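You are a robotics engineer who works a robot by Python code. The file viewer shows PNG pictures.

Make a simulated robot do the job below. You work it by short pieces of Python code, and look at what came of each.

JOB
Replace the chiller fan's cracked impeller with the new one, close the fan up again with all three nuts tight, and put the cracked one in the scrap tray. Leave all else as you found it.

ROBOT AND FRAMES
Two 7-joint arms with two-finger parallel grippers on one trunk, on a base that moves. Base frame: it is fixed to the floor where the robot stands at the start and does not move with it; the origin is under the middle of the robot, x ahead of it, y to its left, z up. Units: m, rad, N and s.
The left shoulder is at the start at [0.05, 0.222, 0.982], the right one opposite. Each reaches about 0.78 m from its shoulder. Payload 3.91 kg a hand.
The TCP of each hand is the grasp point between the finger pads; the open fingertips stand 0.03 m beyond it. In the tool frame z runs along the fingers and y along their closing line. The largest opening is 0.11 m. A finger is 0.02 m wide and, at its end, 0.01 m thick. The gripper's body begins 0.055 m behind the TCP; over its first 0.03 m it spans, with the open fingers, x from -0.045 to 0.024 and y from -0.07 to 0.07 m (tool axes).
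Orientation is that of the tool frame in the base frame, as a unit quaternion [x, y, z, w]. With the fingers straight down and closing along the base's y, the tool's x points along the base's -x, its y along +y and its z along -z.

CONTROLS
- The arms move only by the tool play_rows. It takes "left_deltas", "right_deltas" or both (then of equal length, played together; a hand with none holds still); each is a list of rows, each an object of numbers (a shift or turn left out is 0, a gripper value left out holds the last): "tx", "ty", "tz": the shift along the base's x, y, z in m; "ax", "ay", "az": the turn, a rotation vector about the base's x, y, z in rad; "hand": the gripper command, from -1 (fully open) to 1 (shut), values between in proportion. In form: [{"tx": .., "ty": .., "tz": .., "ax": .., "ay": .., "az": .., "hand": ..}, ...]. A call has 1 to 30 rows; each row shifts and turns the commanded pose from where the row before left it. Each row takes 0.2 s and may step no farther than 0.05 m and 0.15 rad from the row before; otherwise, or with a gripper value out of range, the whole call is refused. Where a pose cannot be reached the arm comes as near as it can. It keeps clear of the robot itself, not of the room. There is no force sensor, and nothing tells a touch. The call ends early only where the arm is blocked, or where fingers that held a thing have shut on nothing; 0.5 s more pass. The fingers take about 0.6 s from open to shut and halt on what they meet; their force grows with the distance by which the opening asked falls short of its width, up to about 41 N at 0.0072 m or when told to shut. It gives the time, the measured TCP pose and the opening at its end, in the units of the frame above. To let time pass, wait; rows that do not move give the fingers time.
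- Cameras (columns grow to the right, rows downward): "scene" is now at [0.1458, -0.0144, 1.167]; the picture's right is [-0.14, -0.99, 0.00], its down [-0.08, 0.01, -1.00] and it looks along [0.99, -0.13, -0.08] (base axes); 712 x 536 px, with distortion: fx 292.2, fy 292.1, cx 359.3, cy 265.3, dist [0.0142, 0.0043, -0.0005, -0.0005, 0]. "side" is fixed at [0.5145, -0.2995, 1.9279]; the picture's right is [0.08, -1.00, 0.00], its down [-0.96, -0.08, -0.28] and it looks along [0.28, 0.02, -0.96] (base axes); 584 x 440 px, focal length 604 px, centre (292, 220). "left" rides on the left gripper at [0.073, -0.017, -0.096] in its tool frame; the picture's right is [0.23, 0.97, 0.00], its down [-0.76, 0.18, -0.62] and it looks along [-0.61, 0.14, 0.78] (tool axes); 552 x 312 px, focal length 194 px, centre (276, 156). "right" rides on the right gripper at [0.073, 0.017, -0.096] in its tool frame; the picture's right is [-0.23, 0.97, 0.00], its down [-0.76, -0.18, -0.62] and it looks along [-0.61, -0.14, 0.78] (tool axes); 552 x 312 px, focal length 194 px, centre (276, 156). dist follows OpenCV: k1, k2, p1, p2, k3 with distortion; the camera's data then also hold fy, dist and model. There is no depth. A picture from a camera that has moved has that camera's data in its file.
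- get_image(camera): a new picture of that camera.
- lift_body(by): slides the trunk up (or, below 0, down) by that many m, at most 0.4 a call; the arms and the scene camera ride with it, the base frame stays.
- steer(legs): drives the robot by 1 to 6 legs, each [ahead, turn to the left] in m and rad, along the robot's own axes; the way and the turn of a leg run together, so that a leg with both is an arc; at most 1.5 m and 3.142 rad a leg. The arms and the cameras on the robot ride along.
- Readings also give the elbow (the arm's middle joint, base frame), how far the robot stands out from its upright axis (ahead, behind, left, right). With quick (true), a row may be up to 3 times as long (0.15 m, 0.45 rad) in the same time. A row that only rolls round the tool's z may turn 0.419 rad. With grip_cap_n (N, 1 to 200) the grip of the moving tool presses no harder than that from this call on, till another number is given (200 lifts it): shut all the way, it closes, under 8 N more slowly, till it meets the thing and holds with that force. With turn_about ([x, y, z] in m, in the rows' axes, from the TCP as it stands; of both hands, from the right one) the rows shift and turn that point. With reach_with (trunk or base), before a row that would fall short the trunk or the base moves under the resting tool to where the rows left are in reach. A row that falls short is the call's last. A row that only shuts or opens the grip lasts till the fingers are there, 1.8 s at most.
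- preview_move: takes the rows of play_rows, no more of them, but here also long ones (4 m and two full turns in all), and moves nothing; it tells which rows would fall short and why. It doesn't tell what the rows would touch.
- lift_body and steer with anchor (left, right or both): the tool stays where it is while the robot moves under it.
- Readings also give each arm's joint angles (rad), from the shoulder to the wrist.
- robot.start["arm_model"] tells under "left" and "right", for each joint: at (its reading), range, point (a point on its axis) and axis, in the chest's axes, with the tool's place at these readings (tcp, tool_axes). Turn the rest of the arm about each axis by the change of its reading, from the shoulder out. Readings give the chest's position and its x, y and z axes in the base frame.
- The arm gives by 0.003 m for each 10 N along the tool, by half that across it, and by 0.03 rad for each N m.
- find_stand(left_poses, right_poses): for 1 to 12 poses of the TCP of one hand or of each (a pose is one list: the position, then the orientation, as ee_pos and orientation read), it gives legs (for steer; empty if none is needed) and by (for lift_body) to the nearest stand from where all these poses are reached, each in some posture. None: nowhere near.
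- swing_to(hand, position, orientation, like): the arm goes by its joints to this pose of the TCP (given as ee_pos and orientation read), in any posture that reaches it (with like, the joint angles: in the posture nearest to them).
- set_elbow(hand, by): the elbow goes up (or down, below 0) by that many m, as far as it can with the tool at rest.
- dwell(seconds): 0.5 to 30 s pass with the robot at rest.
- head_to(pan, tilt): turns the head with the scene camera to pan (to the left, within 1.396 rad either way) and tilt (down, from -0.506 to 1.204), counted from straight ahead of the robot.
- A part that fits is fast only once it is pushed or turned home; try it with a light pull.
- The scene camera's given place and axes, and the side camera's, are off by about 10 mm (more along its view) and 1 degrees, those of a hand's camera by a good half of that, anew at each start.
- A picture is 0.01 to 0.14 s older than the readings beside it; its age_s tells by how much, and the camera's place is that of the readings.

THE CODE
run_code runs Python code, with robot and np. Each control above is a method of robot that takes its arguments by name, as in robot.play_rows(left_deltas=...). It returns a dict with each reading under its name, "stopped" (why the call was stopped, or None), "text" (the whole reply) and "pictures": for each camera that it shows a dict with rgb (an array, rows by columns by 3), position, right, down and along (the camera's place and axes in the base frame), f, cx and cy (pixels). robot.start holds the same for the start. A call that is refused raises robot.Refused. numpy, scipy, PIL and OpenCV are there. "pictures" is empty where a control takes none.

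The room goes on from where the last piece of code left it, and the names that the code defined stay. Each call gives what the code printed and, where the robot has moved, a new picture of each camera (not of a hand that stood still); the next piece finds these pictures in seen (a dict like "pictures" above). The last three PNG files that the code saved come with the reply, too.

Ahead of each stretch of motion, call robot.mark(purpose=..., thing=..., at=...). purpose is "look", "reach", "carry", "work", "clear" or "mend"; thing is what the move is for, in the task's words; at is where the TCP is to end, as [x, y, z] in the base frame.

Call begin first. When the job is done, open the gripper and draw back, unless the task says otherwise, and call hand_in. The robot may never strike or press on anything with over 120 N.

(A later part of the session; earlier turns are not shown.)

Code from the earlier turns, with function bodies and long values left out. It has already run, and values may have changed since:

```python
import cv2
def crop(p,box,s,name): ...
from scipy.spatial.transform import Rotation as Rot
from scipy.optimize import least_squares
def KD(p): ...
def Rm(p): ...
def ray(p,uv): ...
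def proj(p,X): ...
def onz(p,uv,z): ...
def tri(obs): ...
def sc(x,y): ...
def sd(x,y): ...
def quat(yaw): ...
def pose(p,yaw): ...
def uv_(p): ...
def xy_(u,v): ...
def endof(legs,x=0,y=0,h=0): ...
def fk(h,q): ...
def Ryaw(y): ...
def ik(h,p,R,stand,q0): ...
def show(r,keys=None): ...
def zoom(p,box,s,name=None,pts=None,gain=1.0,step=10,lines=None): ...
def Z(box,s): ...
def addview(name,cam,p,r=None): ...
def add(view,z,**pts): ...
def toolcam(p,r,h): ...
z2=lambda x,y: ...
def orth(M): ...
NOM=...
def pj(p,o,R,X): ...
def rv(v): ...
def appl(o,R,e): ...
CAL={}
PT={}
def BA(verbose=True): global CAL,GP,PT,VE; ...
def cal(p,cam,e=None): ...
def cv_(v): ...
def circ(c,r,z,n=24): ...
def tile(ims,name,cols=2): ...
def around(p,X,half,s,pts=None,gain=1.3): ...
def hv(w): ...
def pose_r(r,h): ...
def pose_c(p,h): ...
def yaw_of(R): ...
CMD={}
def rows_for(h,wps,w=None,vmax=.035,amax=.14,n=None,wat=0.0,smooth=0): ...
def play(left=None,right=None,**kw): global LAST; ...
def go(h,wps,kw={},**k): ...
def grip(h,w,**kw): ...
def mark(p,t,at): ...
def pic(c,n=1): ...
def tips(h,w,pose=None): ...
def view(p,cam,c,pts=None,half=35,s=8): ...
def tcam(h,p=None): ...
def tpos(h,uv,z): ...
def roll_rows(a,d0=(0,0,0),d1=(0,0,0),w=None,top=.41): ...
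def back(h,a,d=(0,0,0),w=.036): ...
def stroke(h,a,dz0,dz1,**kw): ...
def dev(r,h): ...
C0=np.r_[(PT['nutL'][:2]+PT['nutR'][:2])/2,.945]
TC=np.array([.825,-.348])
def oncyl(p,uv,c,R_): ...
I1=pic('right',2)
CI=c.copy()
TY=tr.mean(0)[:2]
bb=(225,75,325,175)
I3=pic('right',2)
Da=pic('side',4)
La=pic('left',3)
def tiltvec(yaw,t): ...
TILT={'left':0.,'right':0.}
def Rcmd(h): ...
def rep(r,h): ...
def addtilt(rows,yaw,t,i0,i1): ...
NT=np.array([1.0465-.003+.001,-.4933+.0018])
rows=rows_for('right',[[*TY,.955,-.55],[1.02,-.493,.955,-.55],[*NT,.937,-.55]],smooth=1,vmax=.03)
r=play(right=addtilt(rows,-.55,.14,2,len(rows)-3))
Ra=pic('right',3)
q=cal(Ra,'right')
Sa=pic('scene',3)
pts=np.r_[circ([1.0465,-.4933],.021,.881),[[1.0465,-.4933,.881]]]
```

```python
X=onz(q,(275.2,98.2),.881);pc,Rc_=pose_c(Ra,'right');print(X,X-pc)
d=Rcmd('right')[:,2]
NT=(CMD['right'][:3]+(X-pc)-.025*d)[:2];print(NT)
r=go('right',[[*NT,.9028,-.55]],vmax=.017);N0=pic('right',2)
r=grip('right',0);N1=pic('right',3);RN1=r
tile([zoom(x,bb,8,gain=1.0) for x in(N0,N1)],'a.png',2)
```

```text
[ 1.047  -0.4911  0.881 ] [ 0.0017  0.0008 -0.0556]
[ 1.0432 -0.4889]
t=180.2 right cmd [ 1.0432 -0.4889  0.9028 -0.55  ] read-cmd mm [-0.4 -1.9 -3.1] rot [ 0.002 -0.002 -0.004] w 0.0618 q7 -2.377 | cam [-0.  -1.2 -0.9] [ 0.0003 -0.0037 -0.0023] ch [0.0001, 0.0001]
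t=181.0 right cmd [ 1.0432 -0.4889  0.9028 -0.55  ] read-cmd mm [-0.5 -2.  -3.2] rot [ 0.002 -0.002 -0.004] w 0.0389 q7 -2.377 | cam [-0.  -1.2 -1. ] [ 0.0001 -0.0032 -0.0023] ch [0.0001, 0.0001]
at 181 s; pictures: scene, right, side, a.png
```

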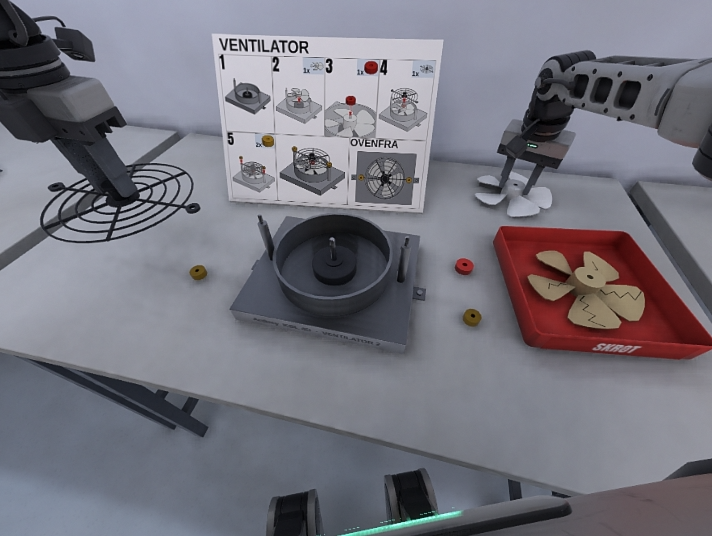

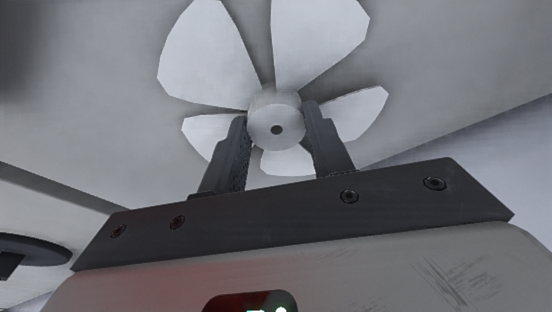

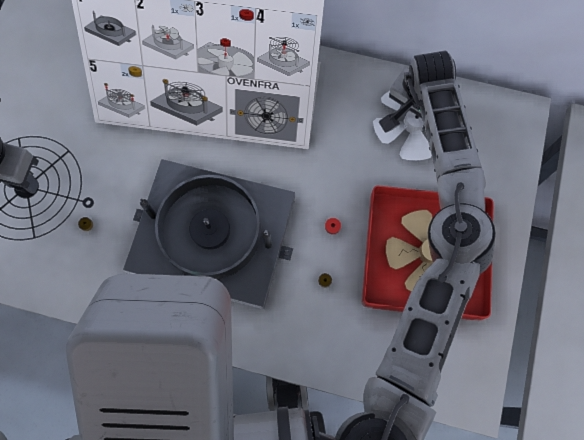

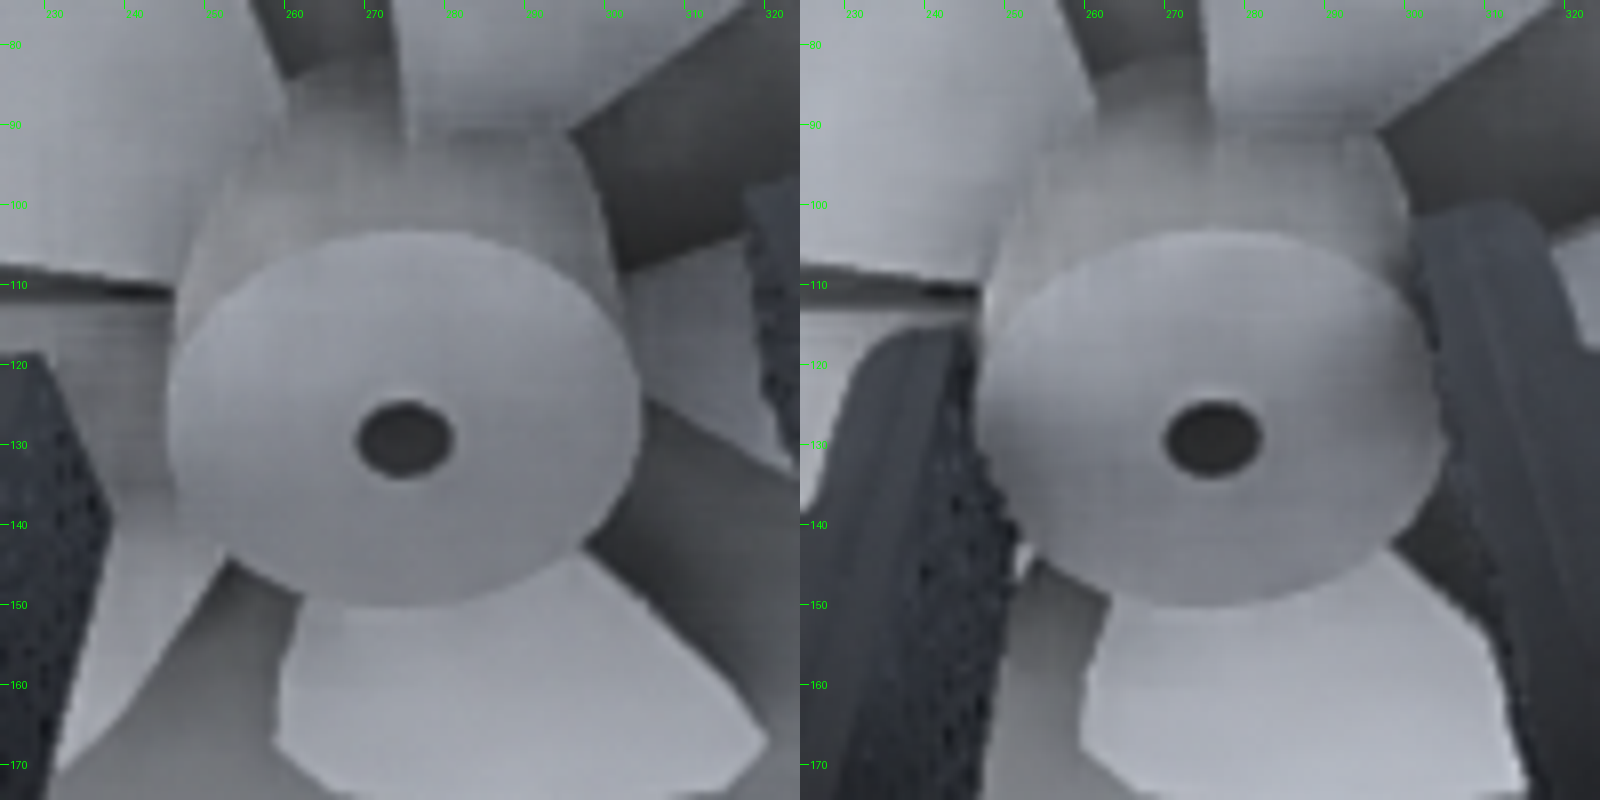

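```python
pc,Rc_=pose_c(N1,'right');pr,Rr_=pose_r(RN1,'right')
Rg=orth(Rc_+Rr_);zg=(pc[2]+pr[2])/2
UP=Rg.T@[0,0,1]   # impeller axis in the tool frame
o,d=ray(tcam('right'),(276.1,129.4));HT=o+d*((.881-zg)-o@UP)/(d@UP);HB=HT-.03*UP
print(UP,HT,HB,Rcmd('right')@HB)
qt=tcam('right',N1);e1=np.cross(UP,[0,1,0]);e1/=np.linalg.norm(e1);e2=np.cross(UP,e1)
def tcirc(c,r_,n=24): a=np.linspace(0,2*np.pi,n,endpoint=False)[:,None];return c+r_*(np.cos(a)*e1+np.sin(a)*e2)
hubpts=np.r_[tcirc(HT,.0207),tcirc(HB,.0207)]
tg=(np.array([.7932,-.1268,0])-Rcmd('right')@HB)[:2];print(tg)
mark('carry','new impeller',[*tg,.952])
r=go('right',[[*NT,.93,-.55],[.93,-.42,1.02,-.55],[.84,-.27,1.06,-.55],[tg[0]+.003,tg[1]-.012,1.055,-.55],[*tg,1.03,-.55],[*tg,1.004,-.55]],smooth=1,vmax=.028)
N2=pic('right',4);RN2=r;Sa=pic('scene',4);Da=pic('side',4);La=pic('left',3)
tile([zoom(x,(225,55,325,165),8,pts=proj(qt,hubpts),gain=1.2) for x in(N1,N2)],'a.png',2)
q=cal(N2,'right');STL=np.r_[PT['nutL'][:2],.9712];STR=np.r_[PT['nutR'][:2],.9712]
zoom(q,(100,0,520,220),4,'b.png',proj(q,np.r_[[STL,STR,PT['FL'],PT['FR'],PT['BL'],PT['BR']],circ(C0,.004,.902,8)]),1.3)
pts=np.r_[circ(C0,.0207,.952),circ(C0,.0207,.982),[np.r_[C0[:2],.9455]]]
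tile([around(cal(Sa,'scene'),C0,35,9,pts,1.2),around(cal(Da,'side'),C0,63,5,pts,1.2),around(cal(La,'left'),C0-[0,0,.02],45,7,pts,1.2)],'c.png',3)
```

```text
[-0.1413  0.0022 -0.99  ] [-0.0016  0.0002  0.0201] [0.0026 0.0001 0.0498] [ 0.0037 -0.0022 -0.0497]
[ 0.7895 -0.1246]
t=185.8 right cmd [ 0.7895 -0.1246  1.004  -0.55  ] read-cmd mm [-2.4 -1.3 -3.9] rot [ 0.002 -0.002 -0.004] w 0.0389 q7 -1.012 | cam [-2.5 -0.4 -3.2] [ 0.0008 -0.0029 -0.0019] ch [0.0002, 0.0001]
at 186 s; pictures: scene, right, side, a.png, b.png, c.png
```

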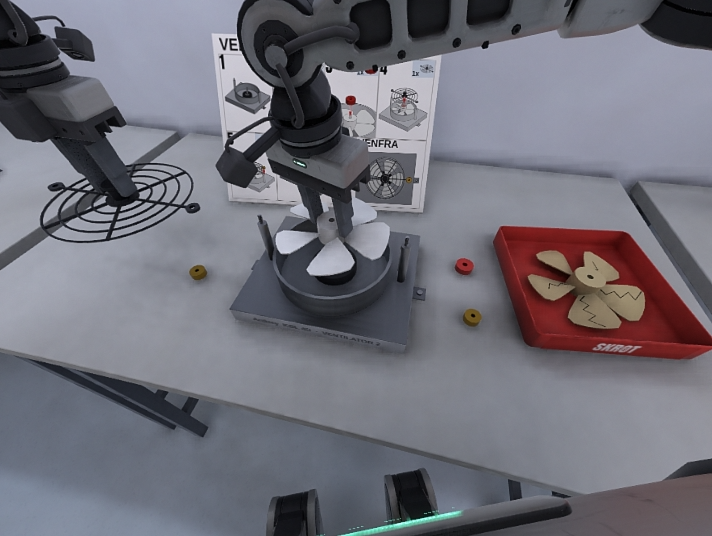

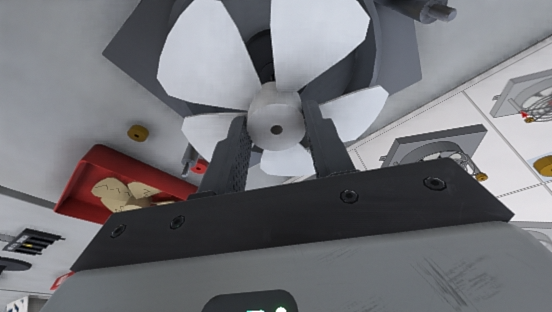

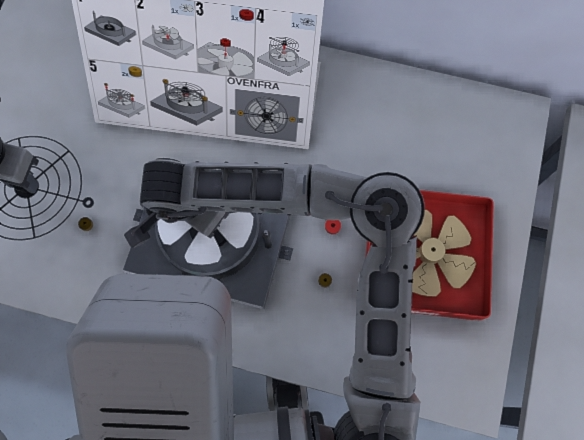

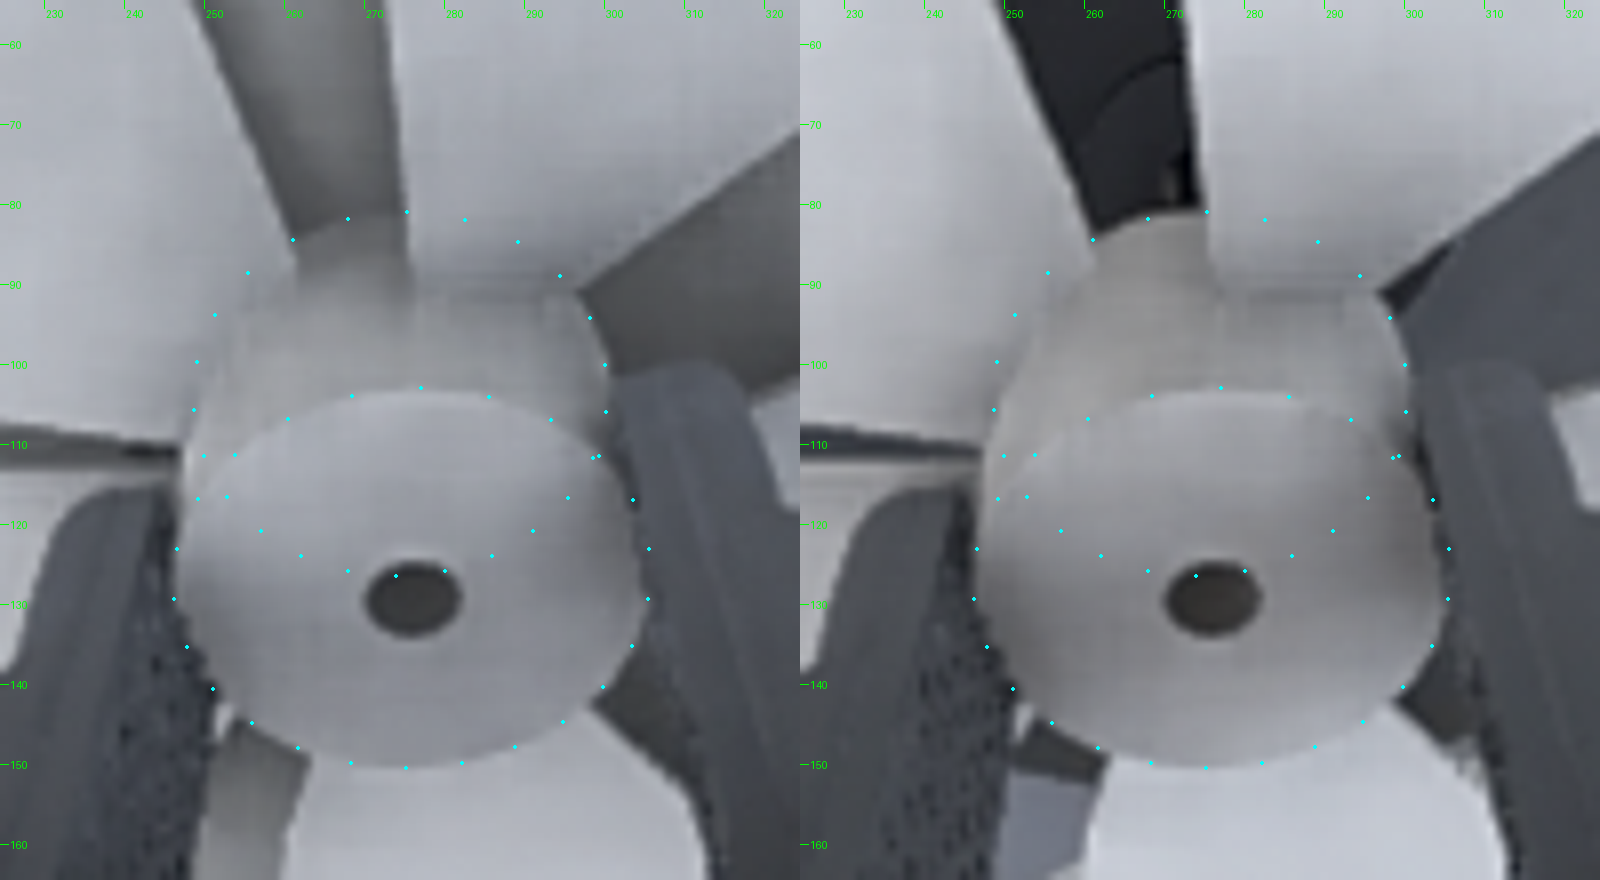

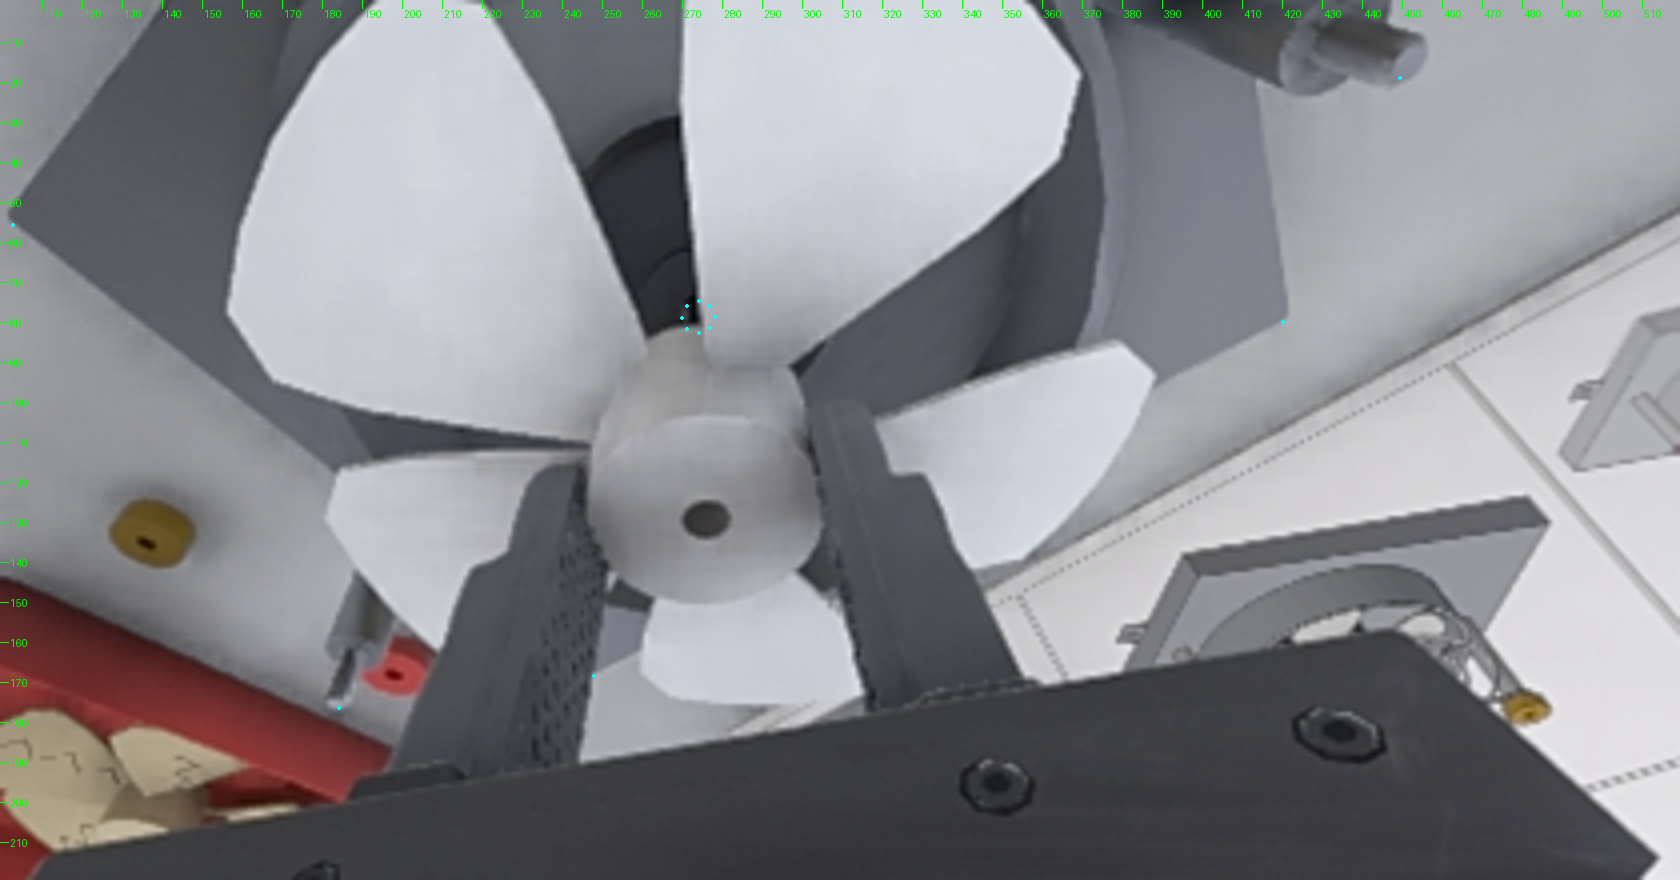

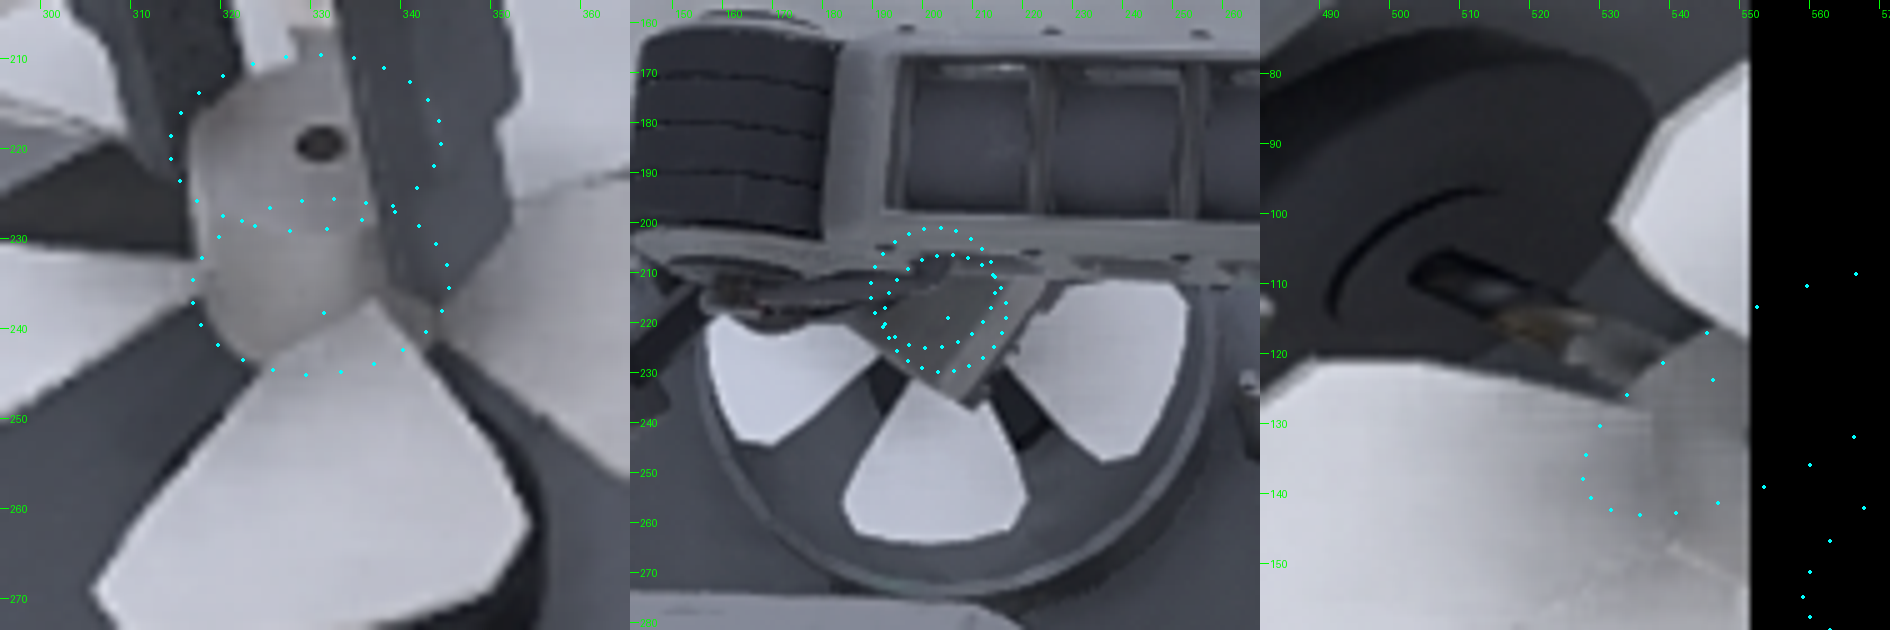

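```python
def patches(p,cam,Xs,half=12,s=14,gain=1.3):
    q=cal(p,cam);return [around(q,X,half,s,[X],gain) for X in Xs]
Xs=[STL,STR,PT['FR'],PT['BL']]
tile(patches(N2,'right',Xs)+patches(I1,'right',Xs)+patches(I3,'right',Xs),'a.png',4)
```

```text
at 186 s; pictures: a.png
```

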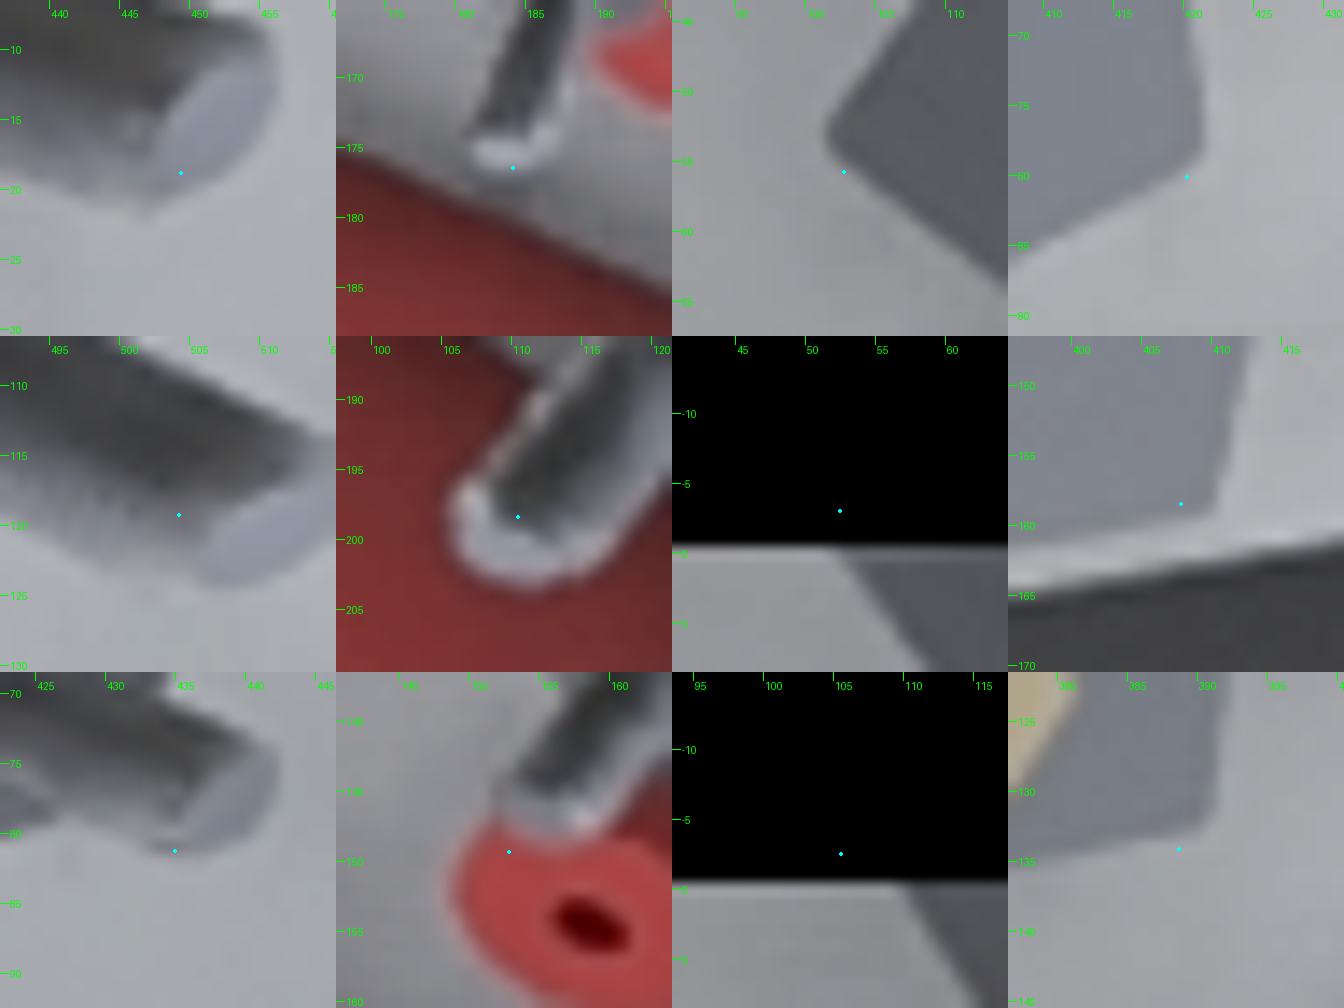

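```python
def pnp(p,h,obs,r=None,sp=.002,sr=.0025):
    p0,R0_=pose_c(p,h);oc,Rc=appl(*NOM[h],CAL[h])
    if r is not None: a,b=pose_r(r,h);p0=(p0+a)/2;R0_=orth(R0_+b)
    def f(x):
        R=rv(x[3:])@R0_;t=p0+x[:3]
        return np.concatenate([(pj(p,t+R@oc,R@Rc,X)-uv)/.4 for X,uv in obs]+[x[:3]/sp,x[3:]/sr])
    s=least_squares(f,np.zeros(6),x_scale=.001);print('  res',np.round(s.fun,1))
    return p0+s.x[:3],rv(s.x[3:])@R0_
for zs_ in [.9706,.9712,.9718]:
    STL[2]=STR[2]=zs_;print(zs_)
    t,R=pnp(I1,'right',[(STL,(511.3,120.3)),(STR,(110.2,201.7)),(PT['BL'],(410.2,159.0))])
    o,d=ray(tcam('right'),(276.0,140.0));o=t+R@o;d=R@d;print('I1',t,'shaft',o+d*(.9455-o[2])/d[2])
    o,d=ray(tcam('right'),(275.6,128.7));o=t+R@o;d=R@d;print('I1 hub',o+d*(.932-o[2])/d[2])
    t,R=pnp(I3,'right',[(STL,(438.8,77.8)),(STR,(155.3,147.2)),(PT['BL'],(391.0,132.5))]);print('I3',t)
    t,R=pnp(N2,'right',[(STL,(451.3,14.6)),(STR,(183.7,175.4)),(PT['FR'],(101.1,53.2)),(PT['BL'],(421.7,78.6))],RN2)
    print('N2',t,'hubbottom',t+R@HB,'top',t+R@HT)
print(C0, onz(cal(Sa,'scene'),(331.1,219.5),.981))
```

```text
0.9706
  res [ 0.   0.1 -0.  -0.6 -0.1  0.8 -0.1 -0.5 -1.3  0.7 -0.7 -1.1]
I1 [ 0.7904 -0.1268  0.9507] shaft [ 0.791  -0.1267  0.9455]
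I1 hub [ 0.7907 -0.1268  0.932 ]
  res [ 0.1  0.  -0.  -0.2 -0.4  0.5  0.3 -1.3  0.2 -0.1 -0.2 -0.7]
I3 [ 0.7911 -0.1301  1.0052]
  res [ 0.5 -0.2 -0.6 -0.9  0.3  1.3 -0.7  0.2  0.6 -0.4 -0.  -0.6 -0.4  0.6]
N2 [ 0.7883 -0.1263  1.0004] hubbottom [ 0.7922 -0.1285  0.9507] top [ 0.7922 -0.1284  0.9807]
0.9712
  res [ 0.2  0.2 -0.  -0.6 -0.5  0.3 -0.2 -0.5 -1.   0.5 -0.2 -1.2]
I1 [ 0.7904 -0.1268  0.9513] shaft [ 0.7913 -0.1268  0.9455]
I1 hub [ 0.791  -0.1269  0.932 ]
  res [ 0.2  0.1 -0.1 -0.1 -0.7  0.2  0.3 -1.3  0.4 -0.3  0.1 -0.7]
I3 [ 0.7911 -0.1301  1.0058]
  res [ 0.7 -0.1 -1.  -0.5  0.8  1.  -1.2 -0.3  0.7 -0.4  0.2 -0.7 -0.3  0.5]
N2 [ 0.7884 -0.1262  1.0008] hubbottom [ 0.7923 -0.1284  0.9511] top [ 0.7923 -0.1284  0.9811]
0.9718
  res [ 0.3  0.4  0.  -0.6 -1.  -0.1 -0.2 -0.5 -0.7  0.4  0.2 -1.4]
I1 [ 0.7904 -0.1268  0.9518] shaft [ 0.7916 -0.1269  0.9455]
I1 hub [ 0.7913 -0.127   0.932 ]
  res [ 0.4  0.3 -0.1 -0.1 -1.  -0.2  0.4 -1.3  0.7 -0.4  0.3 -0.8]
I3 [ 0.7912 -0.1301  1.0063]
  res [ 0.9 -0.  -1.4  0.   1.2  0.8 -1.8 -0.7  0.7 -0.3  0.4 -0.8 -0.2  0.4]
N2 [ 0.7885 -0.1261  1.0011] hubbottom [ 0.7924 -0.1283  0.9515] top [ 0.7924 -0.1283  0.9815]
[ 0.792  -0.1265  0.945 ] [ 0.7922 -0.1286  0.981 ]
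at 186 s; pictures: none, as the robot has not moved
```

```python
STL[2]=STR[2]=.971
SH=np.array([.7915,-.1267])
def gray(p,s=3): g=cv2.cvtColor(p['rgb'],cv2.COLOR_RGB2GRAY);return cv2.resize(g,None,fx=s,fy=s,interpolation=cv2.INTER_CUBIC).astype(np.float32)
def track(p0,p1,uvs,guess=None,half=6,srch=6,s=6):
    g0,g1=gray(p0,s),gray(p1,s);out=[]
    for i,uv in enumerate(uvs):
        c=lambda x:tuple(float(a) for a in (np.array(x)+.5)*s-.5)
        g=uv if guess is None else guess[i]
        T=cv2.getRectSubPix(g0,(2*half*s+1,)*2,c(uv));W=cv2.getRectSubPix(g1,(2*(half+srch)*s+1,)*2,c(g))
        m=cv2.matchTemplate(W,T,cv2.TM_CCOEFF_NORMED);_,mx,_,loc=cv2.minMaxLoc(m)
        out.append(np.array(g)+(np.array(loc)-srch*s)/s)
        if mx<.9: print('  weak',i,mx)
    return out
FX=[STL,STR,PT['FR'],PT['BL']];FU=[(451.3,14.6),(183.7,175.4),(101.1,53.2),(421.7,78.6)]
def locate(h,p,r,pref,FX,FU):
    g=np.array(FU)+proj(cal(p,h),FX)-proj(cal(pref,h),FX)
    U=track(pref,p,FU,g);return pnp(p,h,list(zip(FX,U)),r)
r=go('right',[CMD['right']+[-.0008,.0017,-.0035,0]],n=2)
N3=pic('right',3);t,R=locate('right',N3,r,N2,FX,FU);hb=t+R@HB;print(hb,(SH-hb[:2])*1e3)
```

```text
t=186.7 right cmd [ 0.7887 -0.1229  1.0005 -0.55  ] read-cmd mm [-0.8 -2.5 -3.4] rot [ 0.002 -0.002 -0.004] w 0.0389 q7 -1.011 | cam [-0.7 -1.3 -2.2] [ 0.0004 -0.0015 -0.0024] ch [0.0002, 0.0001]
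  res [ 0.4 -0.2 -0.9 -0.   0.8  0.6 -0.8  0.   0.3 -0.4  0.4 -0.5 -0.6  0.4]
[ 0.7924 -0.1277  0.9489] [-0.9073  1.049 ]
at 187 s; pictures: scene, side
```

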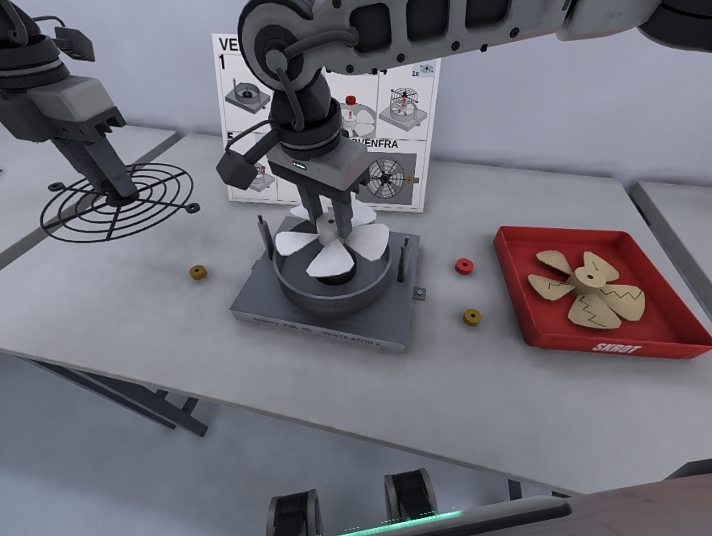

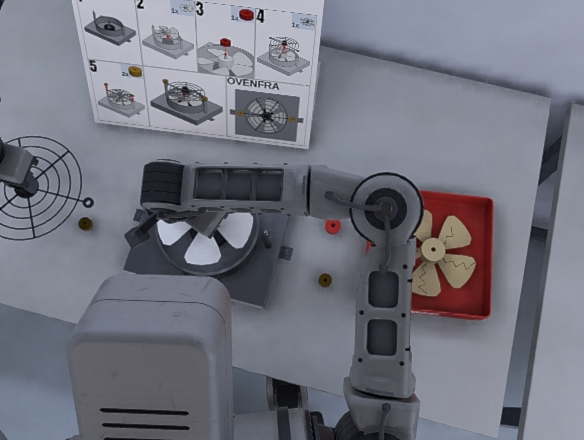

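```python
r=play(right=[dict(tx=-.0006,ty=.0008,tz=-.002),dict(tz=-.0025),dict(tz=-.0025)])
N4=pic('right',3);t,R=locate('right',N4,r,N2,FX,FU);hb=t+R@HB;print(hb,(SH-hb[:2])*1e3)
print(track(N2,N4,[(276.1,129.4),(369,18),(181,128)]))
tile([zoom(x,(225,55,325,165),8,pts=proj(qt,hubpts),gain=1.4) for x in(N3,N4)],'a.png',2)
```

```text
t=187.6 right cmd [ 0.7881 -0.1221  0.9935 -0.55  ] read-cmd mm [-1.5 -1.7 -1.4] rot [-0.001 -0.003 -0.005] w 0.0389 q7 -0.998 | cam [-1.6 -0.1  0. ] [ 0.0001 -0.004  -0.0039] ch [0.0002, 0.0]
  weak 1 0.7931332588195801
  res [ 0.2 -0.1 -0.7 -0.1  0.6  0.4 -0.4 -0.1  0.3 -0.4 -0.4 -0.2 -0.6  0.3]
[ 0.7912 -0.1261  0.9424] [ 0.3265 -0.6386]
[array([276.1, 129.4]), array([369.,  18.]), array([181.    , 128.1667])]
at 188 s; pictures: scene, right, side, a.png
```

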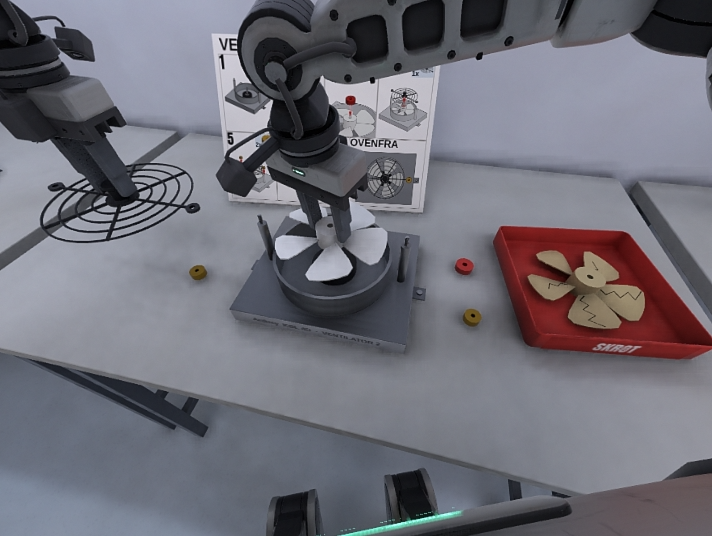

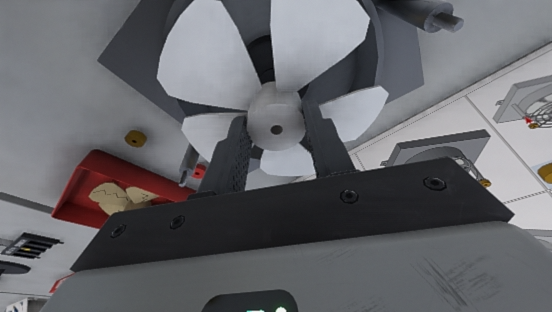

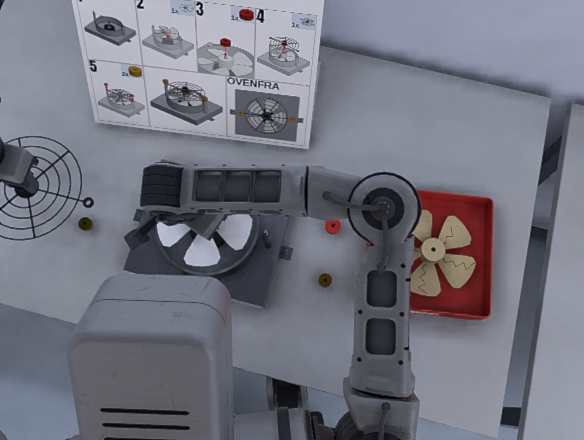

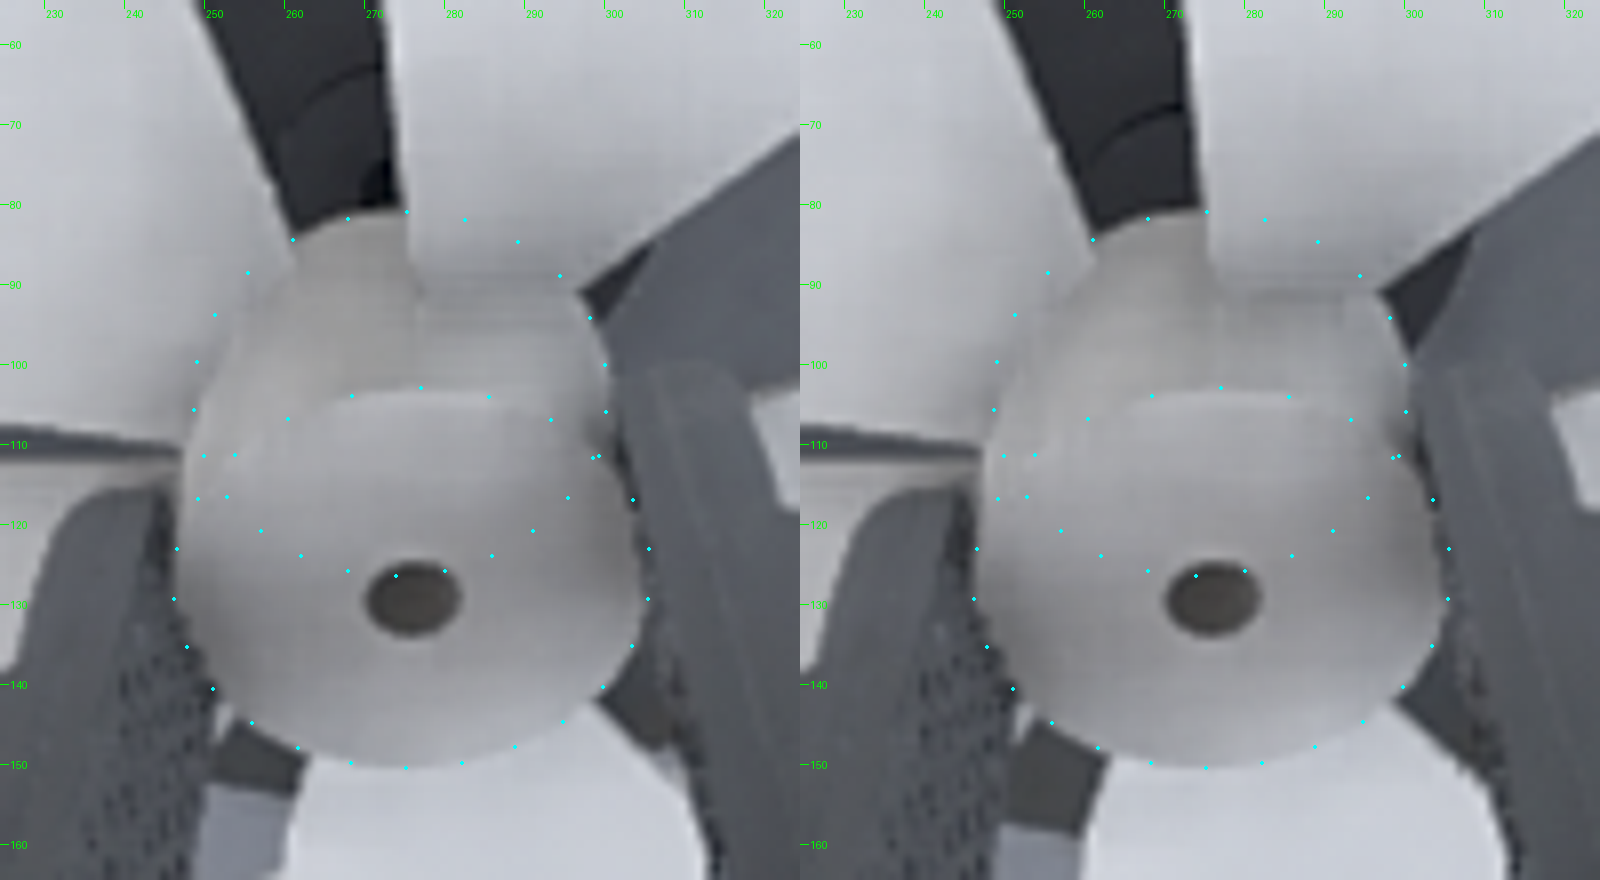

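```python
r=go('right',[CMD['right']+[.0003,-.0006,-.009,0]],n=2)
assert dev(r,'right')[2]<1.2
r=go('right',[[*CMD['right'][:2],.957,-.55]],vmax=.007)
assert dev(r,'right')[2]<1.5
mark('work','new impeller',[*CMD['right'][:2],.952])
r=go('right',[[*CMD['right'][:2],.950,-.55]],n=3)
N5=pic('right',3);Sa=pic('scene',3)
pts=np.r_[circ(C0,.0207,.932),[np.r_[C0[:2],.9455]]]
tile([zoom(N5,(225,55,325,165),7,pts=proj(qt,hubpts),gain=1.2),zoom(I1,(225,55,325,165),7,gain=1.2),around(cal(Sa,'scene'),C0,35,10,pts,1.1)],'a.png',3)
```

```text
t=188.4 right cmd [ 0.7884 -0.1227  0.9845 -0.55  ] read-cmd mm [-2.5 -0.6 -2.3] rot [-0.001 -0.003 -0.002] w 0.0389 q7 -0.993 | cam [-2.1  0.4 -0.6] [-0.0009 -0.0033 -0.0022] ch [0.0002, 0.0]
t=189.9 right cmd [ 0.7884 -0.1227  0.957  -0.55  ] read-cmd mm [-0.9 -1.  -1.5] rot [ 0.002 -0.    -0.005] w 0.0389 q7 -0.976 | cam [-1.4 -1.4 -1.2] [-0.0005 -0.001  -0.0025] ch [0.0002, 0.0001]
t=190.7 right cmd [ 0.7884 -0.1227  0.95   -0.55  ] read-cmd mm [-1.4 -0.8  1.8] rot [ 0.001 -0.004 -0.004] w 0.0389 q7 -0.974 | cam [-0.7  0.5  2. ] [-0.0004 -0.0038 -0.0036] ch [-0.0005, -0.0001]
at 191 s; pictures: scene, right, side
```

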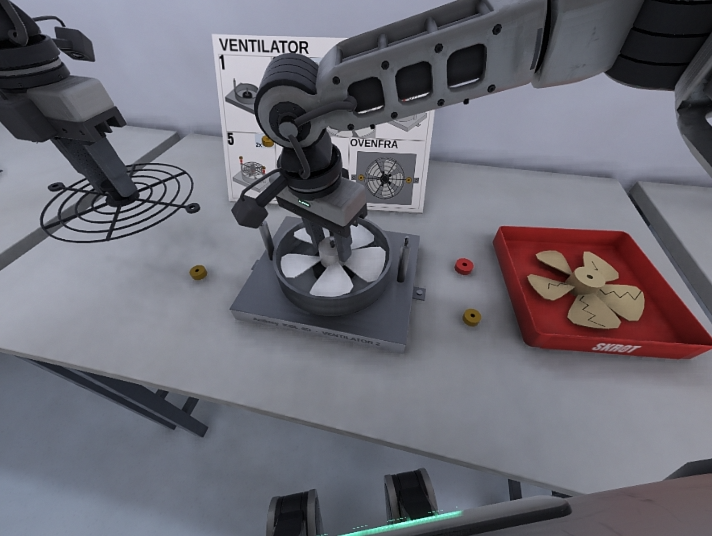

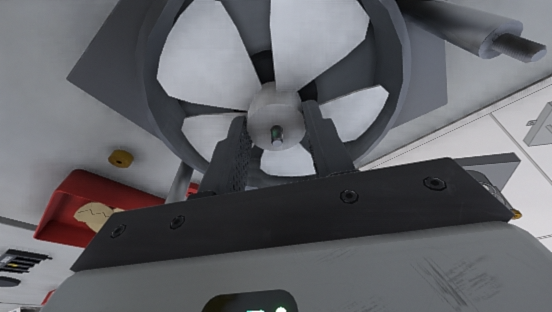

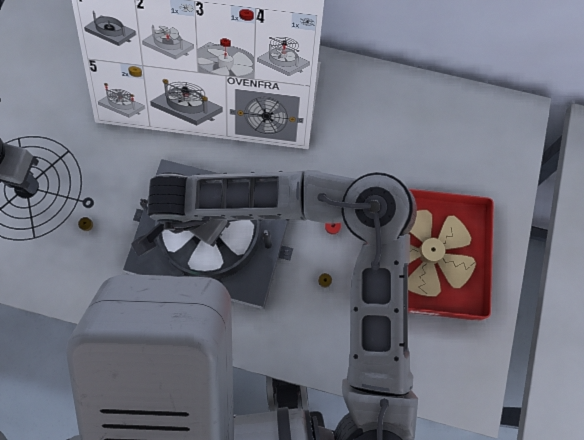

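```python
c=CMD['right'][:2].copy()
mark('clear','new impeller',[*c,1.02])
r=play(right=[dict(tz=.0035),dict(hand=hv(.054))])
XC=onz(cal(Sa,'scene'),(464.3,264.3),.863);print(XC)
mark('reach','red hub nut',[*TC,.885])
rows=rows_for('right',[[*c,1.03,-.55],[.815,-.29,1.035,.1],[*TC,.97,.45],[*TC,.915,.45]],smooth=1,vmax=.03)
i1=[i for i,x in enumerate(rows) if abs(x['az'])>1e-9][0];print(i1)
TILT['right']=0.
r=play(right=addtilt(rows,-.55,-.14,1,i1))
Ra=pic('right',3);q=cal(Ra,'right');Sa=pic('scene',3)
pts=np.r_[circ(C0,.0207,.932),[np.r_[C0[:2],.9455]]]
tile([zoom(q,(240,75,310,145),10,None,proj(q,circ(TC,.015,.863)),1.2),around(cal(Sa,'scene'),C0,35,10,pts,1.0)],'d.png',2)
```

```text
t=191.4 right cmd [ 0.7884 -0.1227  0.9535 -0.55  ] read-cmd mm [-2.2 -0.7 -2.9] rot [ 0.001 -0.004 -0.004] w 0.0542 q7 -0.969 | cam [-1.1  0.3 -1.9] [-0.0014 -0.0047 -0.002 ] ch [0.0, 0.0]
[ 0.8232 -0.3477  0.863 ]
2
t=194.8 right cmd [ 0.825 -0.348  0.915  0.45 ] read-cmd mm [ 0.  -1.  -2.3] rot [ 0.002  0.002 -0.   ] w 0.0542 q7 -2.463 | cam [ 0.5  0.6 -1.9] [ 0.0013  0.0003 -0.0007] ch [0.0001, 0.0]
at 195 s; pictures: scene, right, side, d.png
```

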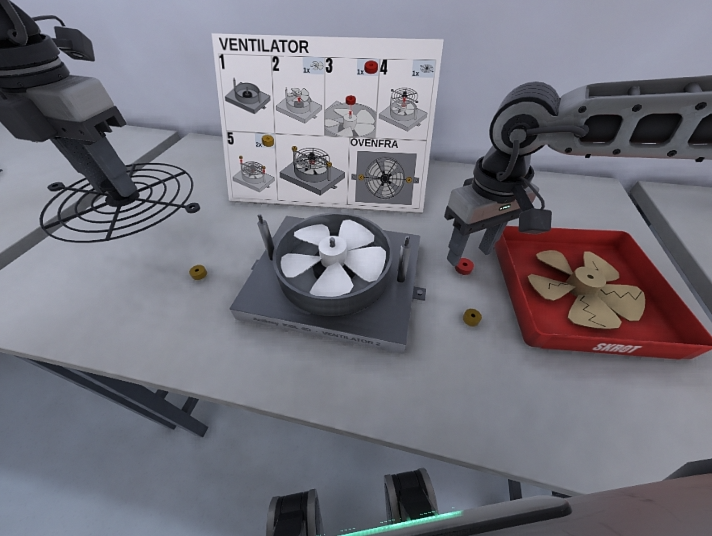

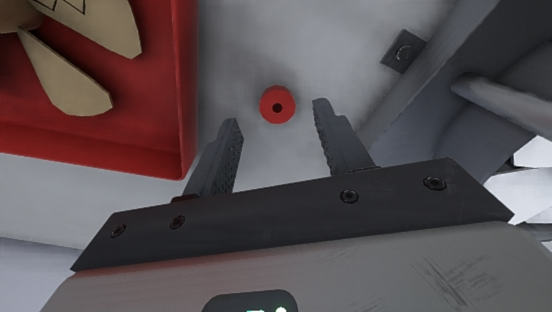

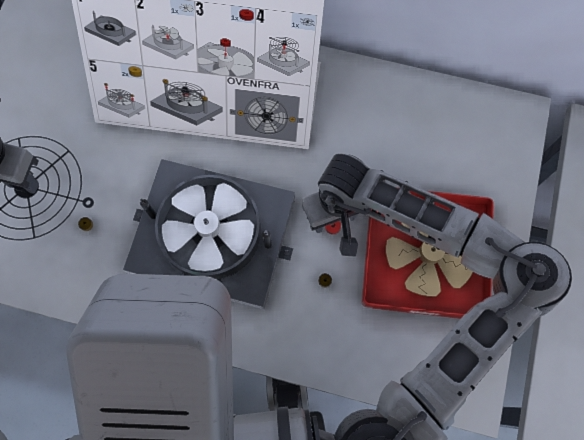

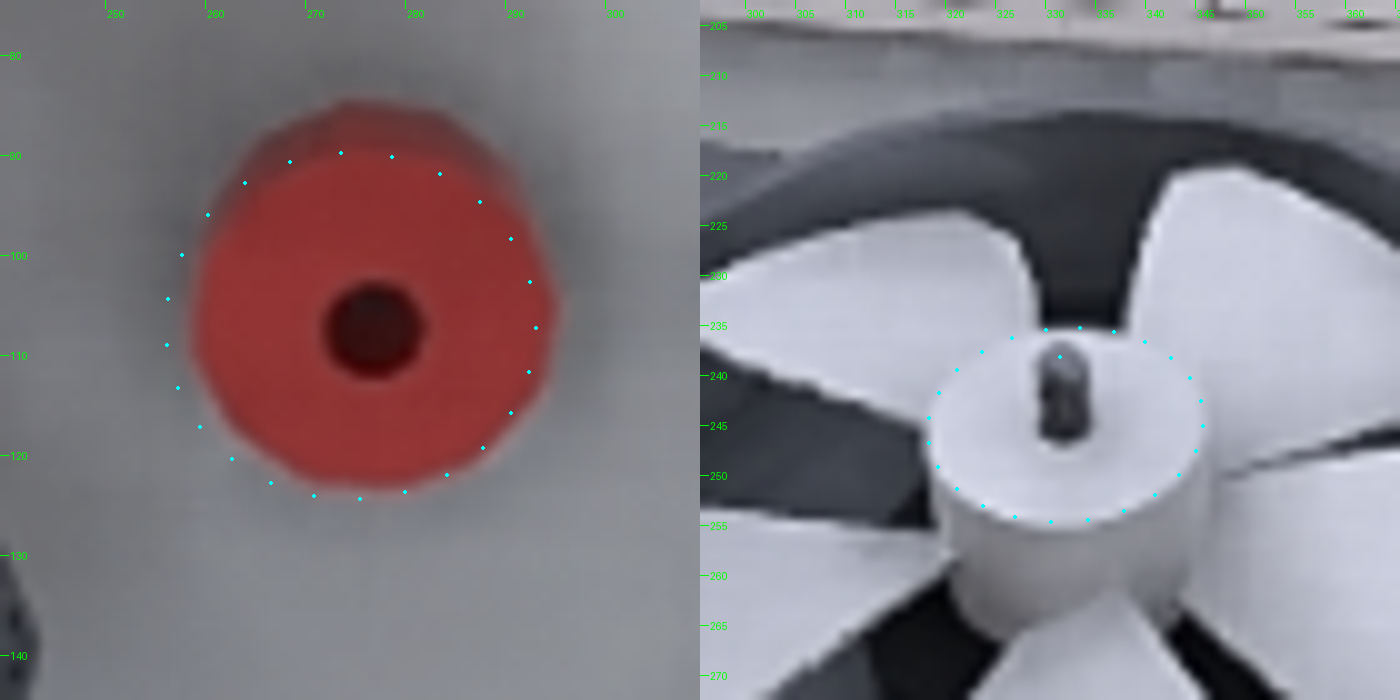

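```python
t=tpos('right',(276.9,107.6),.913-.864);print(t)
c=(CMD['right'][:3]+Ryaw(.45)@t*.8)[:2]
r=go('right',[[*c,.886,.45]],vmax=.015,w=.044);K0=pic('right',2)
r=grip('right',0);K1=pic('right',3);zg=CMD['right'][2]+dev(r,'right')[2]/1e3
tg=np.array([.7928,-.1258])
mark('carry','red hub nut',[*tg,.972])
r=go('right',[[*c,.96,.45],[.815,-.29,1.035,.7],[.797,-.16,1.035,1.1],[*tg,1.01,1.18],[*tg,.9875,1.18]],smooth=1,vmax=.03)
K2=pic('right',3);RK2=r
tile([zoom(x,(235,85,315,165),7,gain=1.2) for x in(K0,K1,K2)],'a.png',3)
q=cal(K2,'right')
vis=[k for k in PT if k not in('nutL','nutR','knob','new') and (0<proj(q,PT[k])[0]<552) and (0<proj(q,PT[k])[1]<230)];print(vis,zg)
tile(patches(K2,'right',[PT[k] for k in vis]),'b.png',4)
```

```text
[0.0012 0.0016 0.049 ]
t=195.9 right cmd [ 0.8236 -0.3472  0.886   0.45  ] read-cmd mm [-1.3  0.6 -3.3] rot [ 0.002  0.002 -0.   ] w 0.0436 q7 -2.449 | cam [-0.1  0.5 -1.9] [-0.0004  0.0017 -0.0022] ch [0.0001, 0.0001]
t=196.7 right cmd [ 0.8236 -0.3472  0.886   0.45  ] read-cmd mm [-1.3  0.6 -3.3] rot [ 0.002  0.002 -0.   ] w 0.0284 q7 -2.449 | cam [-0.1  0.5 -1.9] [-0.0003  0.0016 -0.0023] ch [0.0001, 0.0001]
t=199.9 right cmd [ 0.7928 -0.1258  0.9875  1.18  ] read-cmd mm [-1.5  0.4 -3.9] rot [ 0.001  0.003 -0.005] w 0.0284 q7 -2.81 | cam [-1.4  0.7 -2.1] [ 0.0001  0.0026 -0.0065] ch [0.0002, 0.0001]
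['BL', 'BR', 'FL', 'FLb', 'cBR', 'gBL', 'gBR', 'gTL', 'oL', 'oR'] 0.883391400521425
at 200 s; pictures: scene, right, side, a.png, b.png
```

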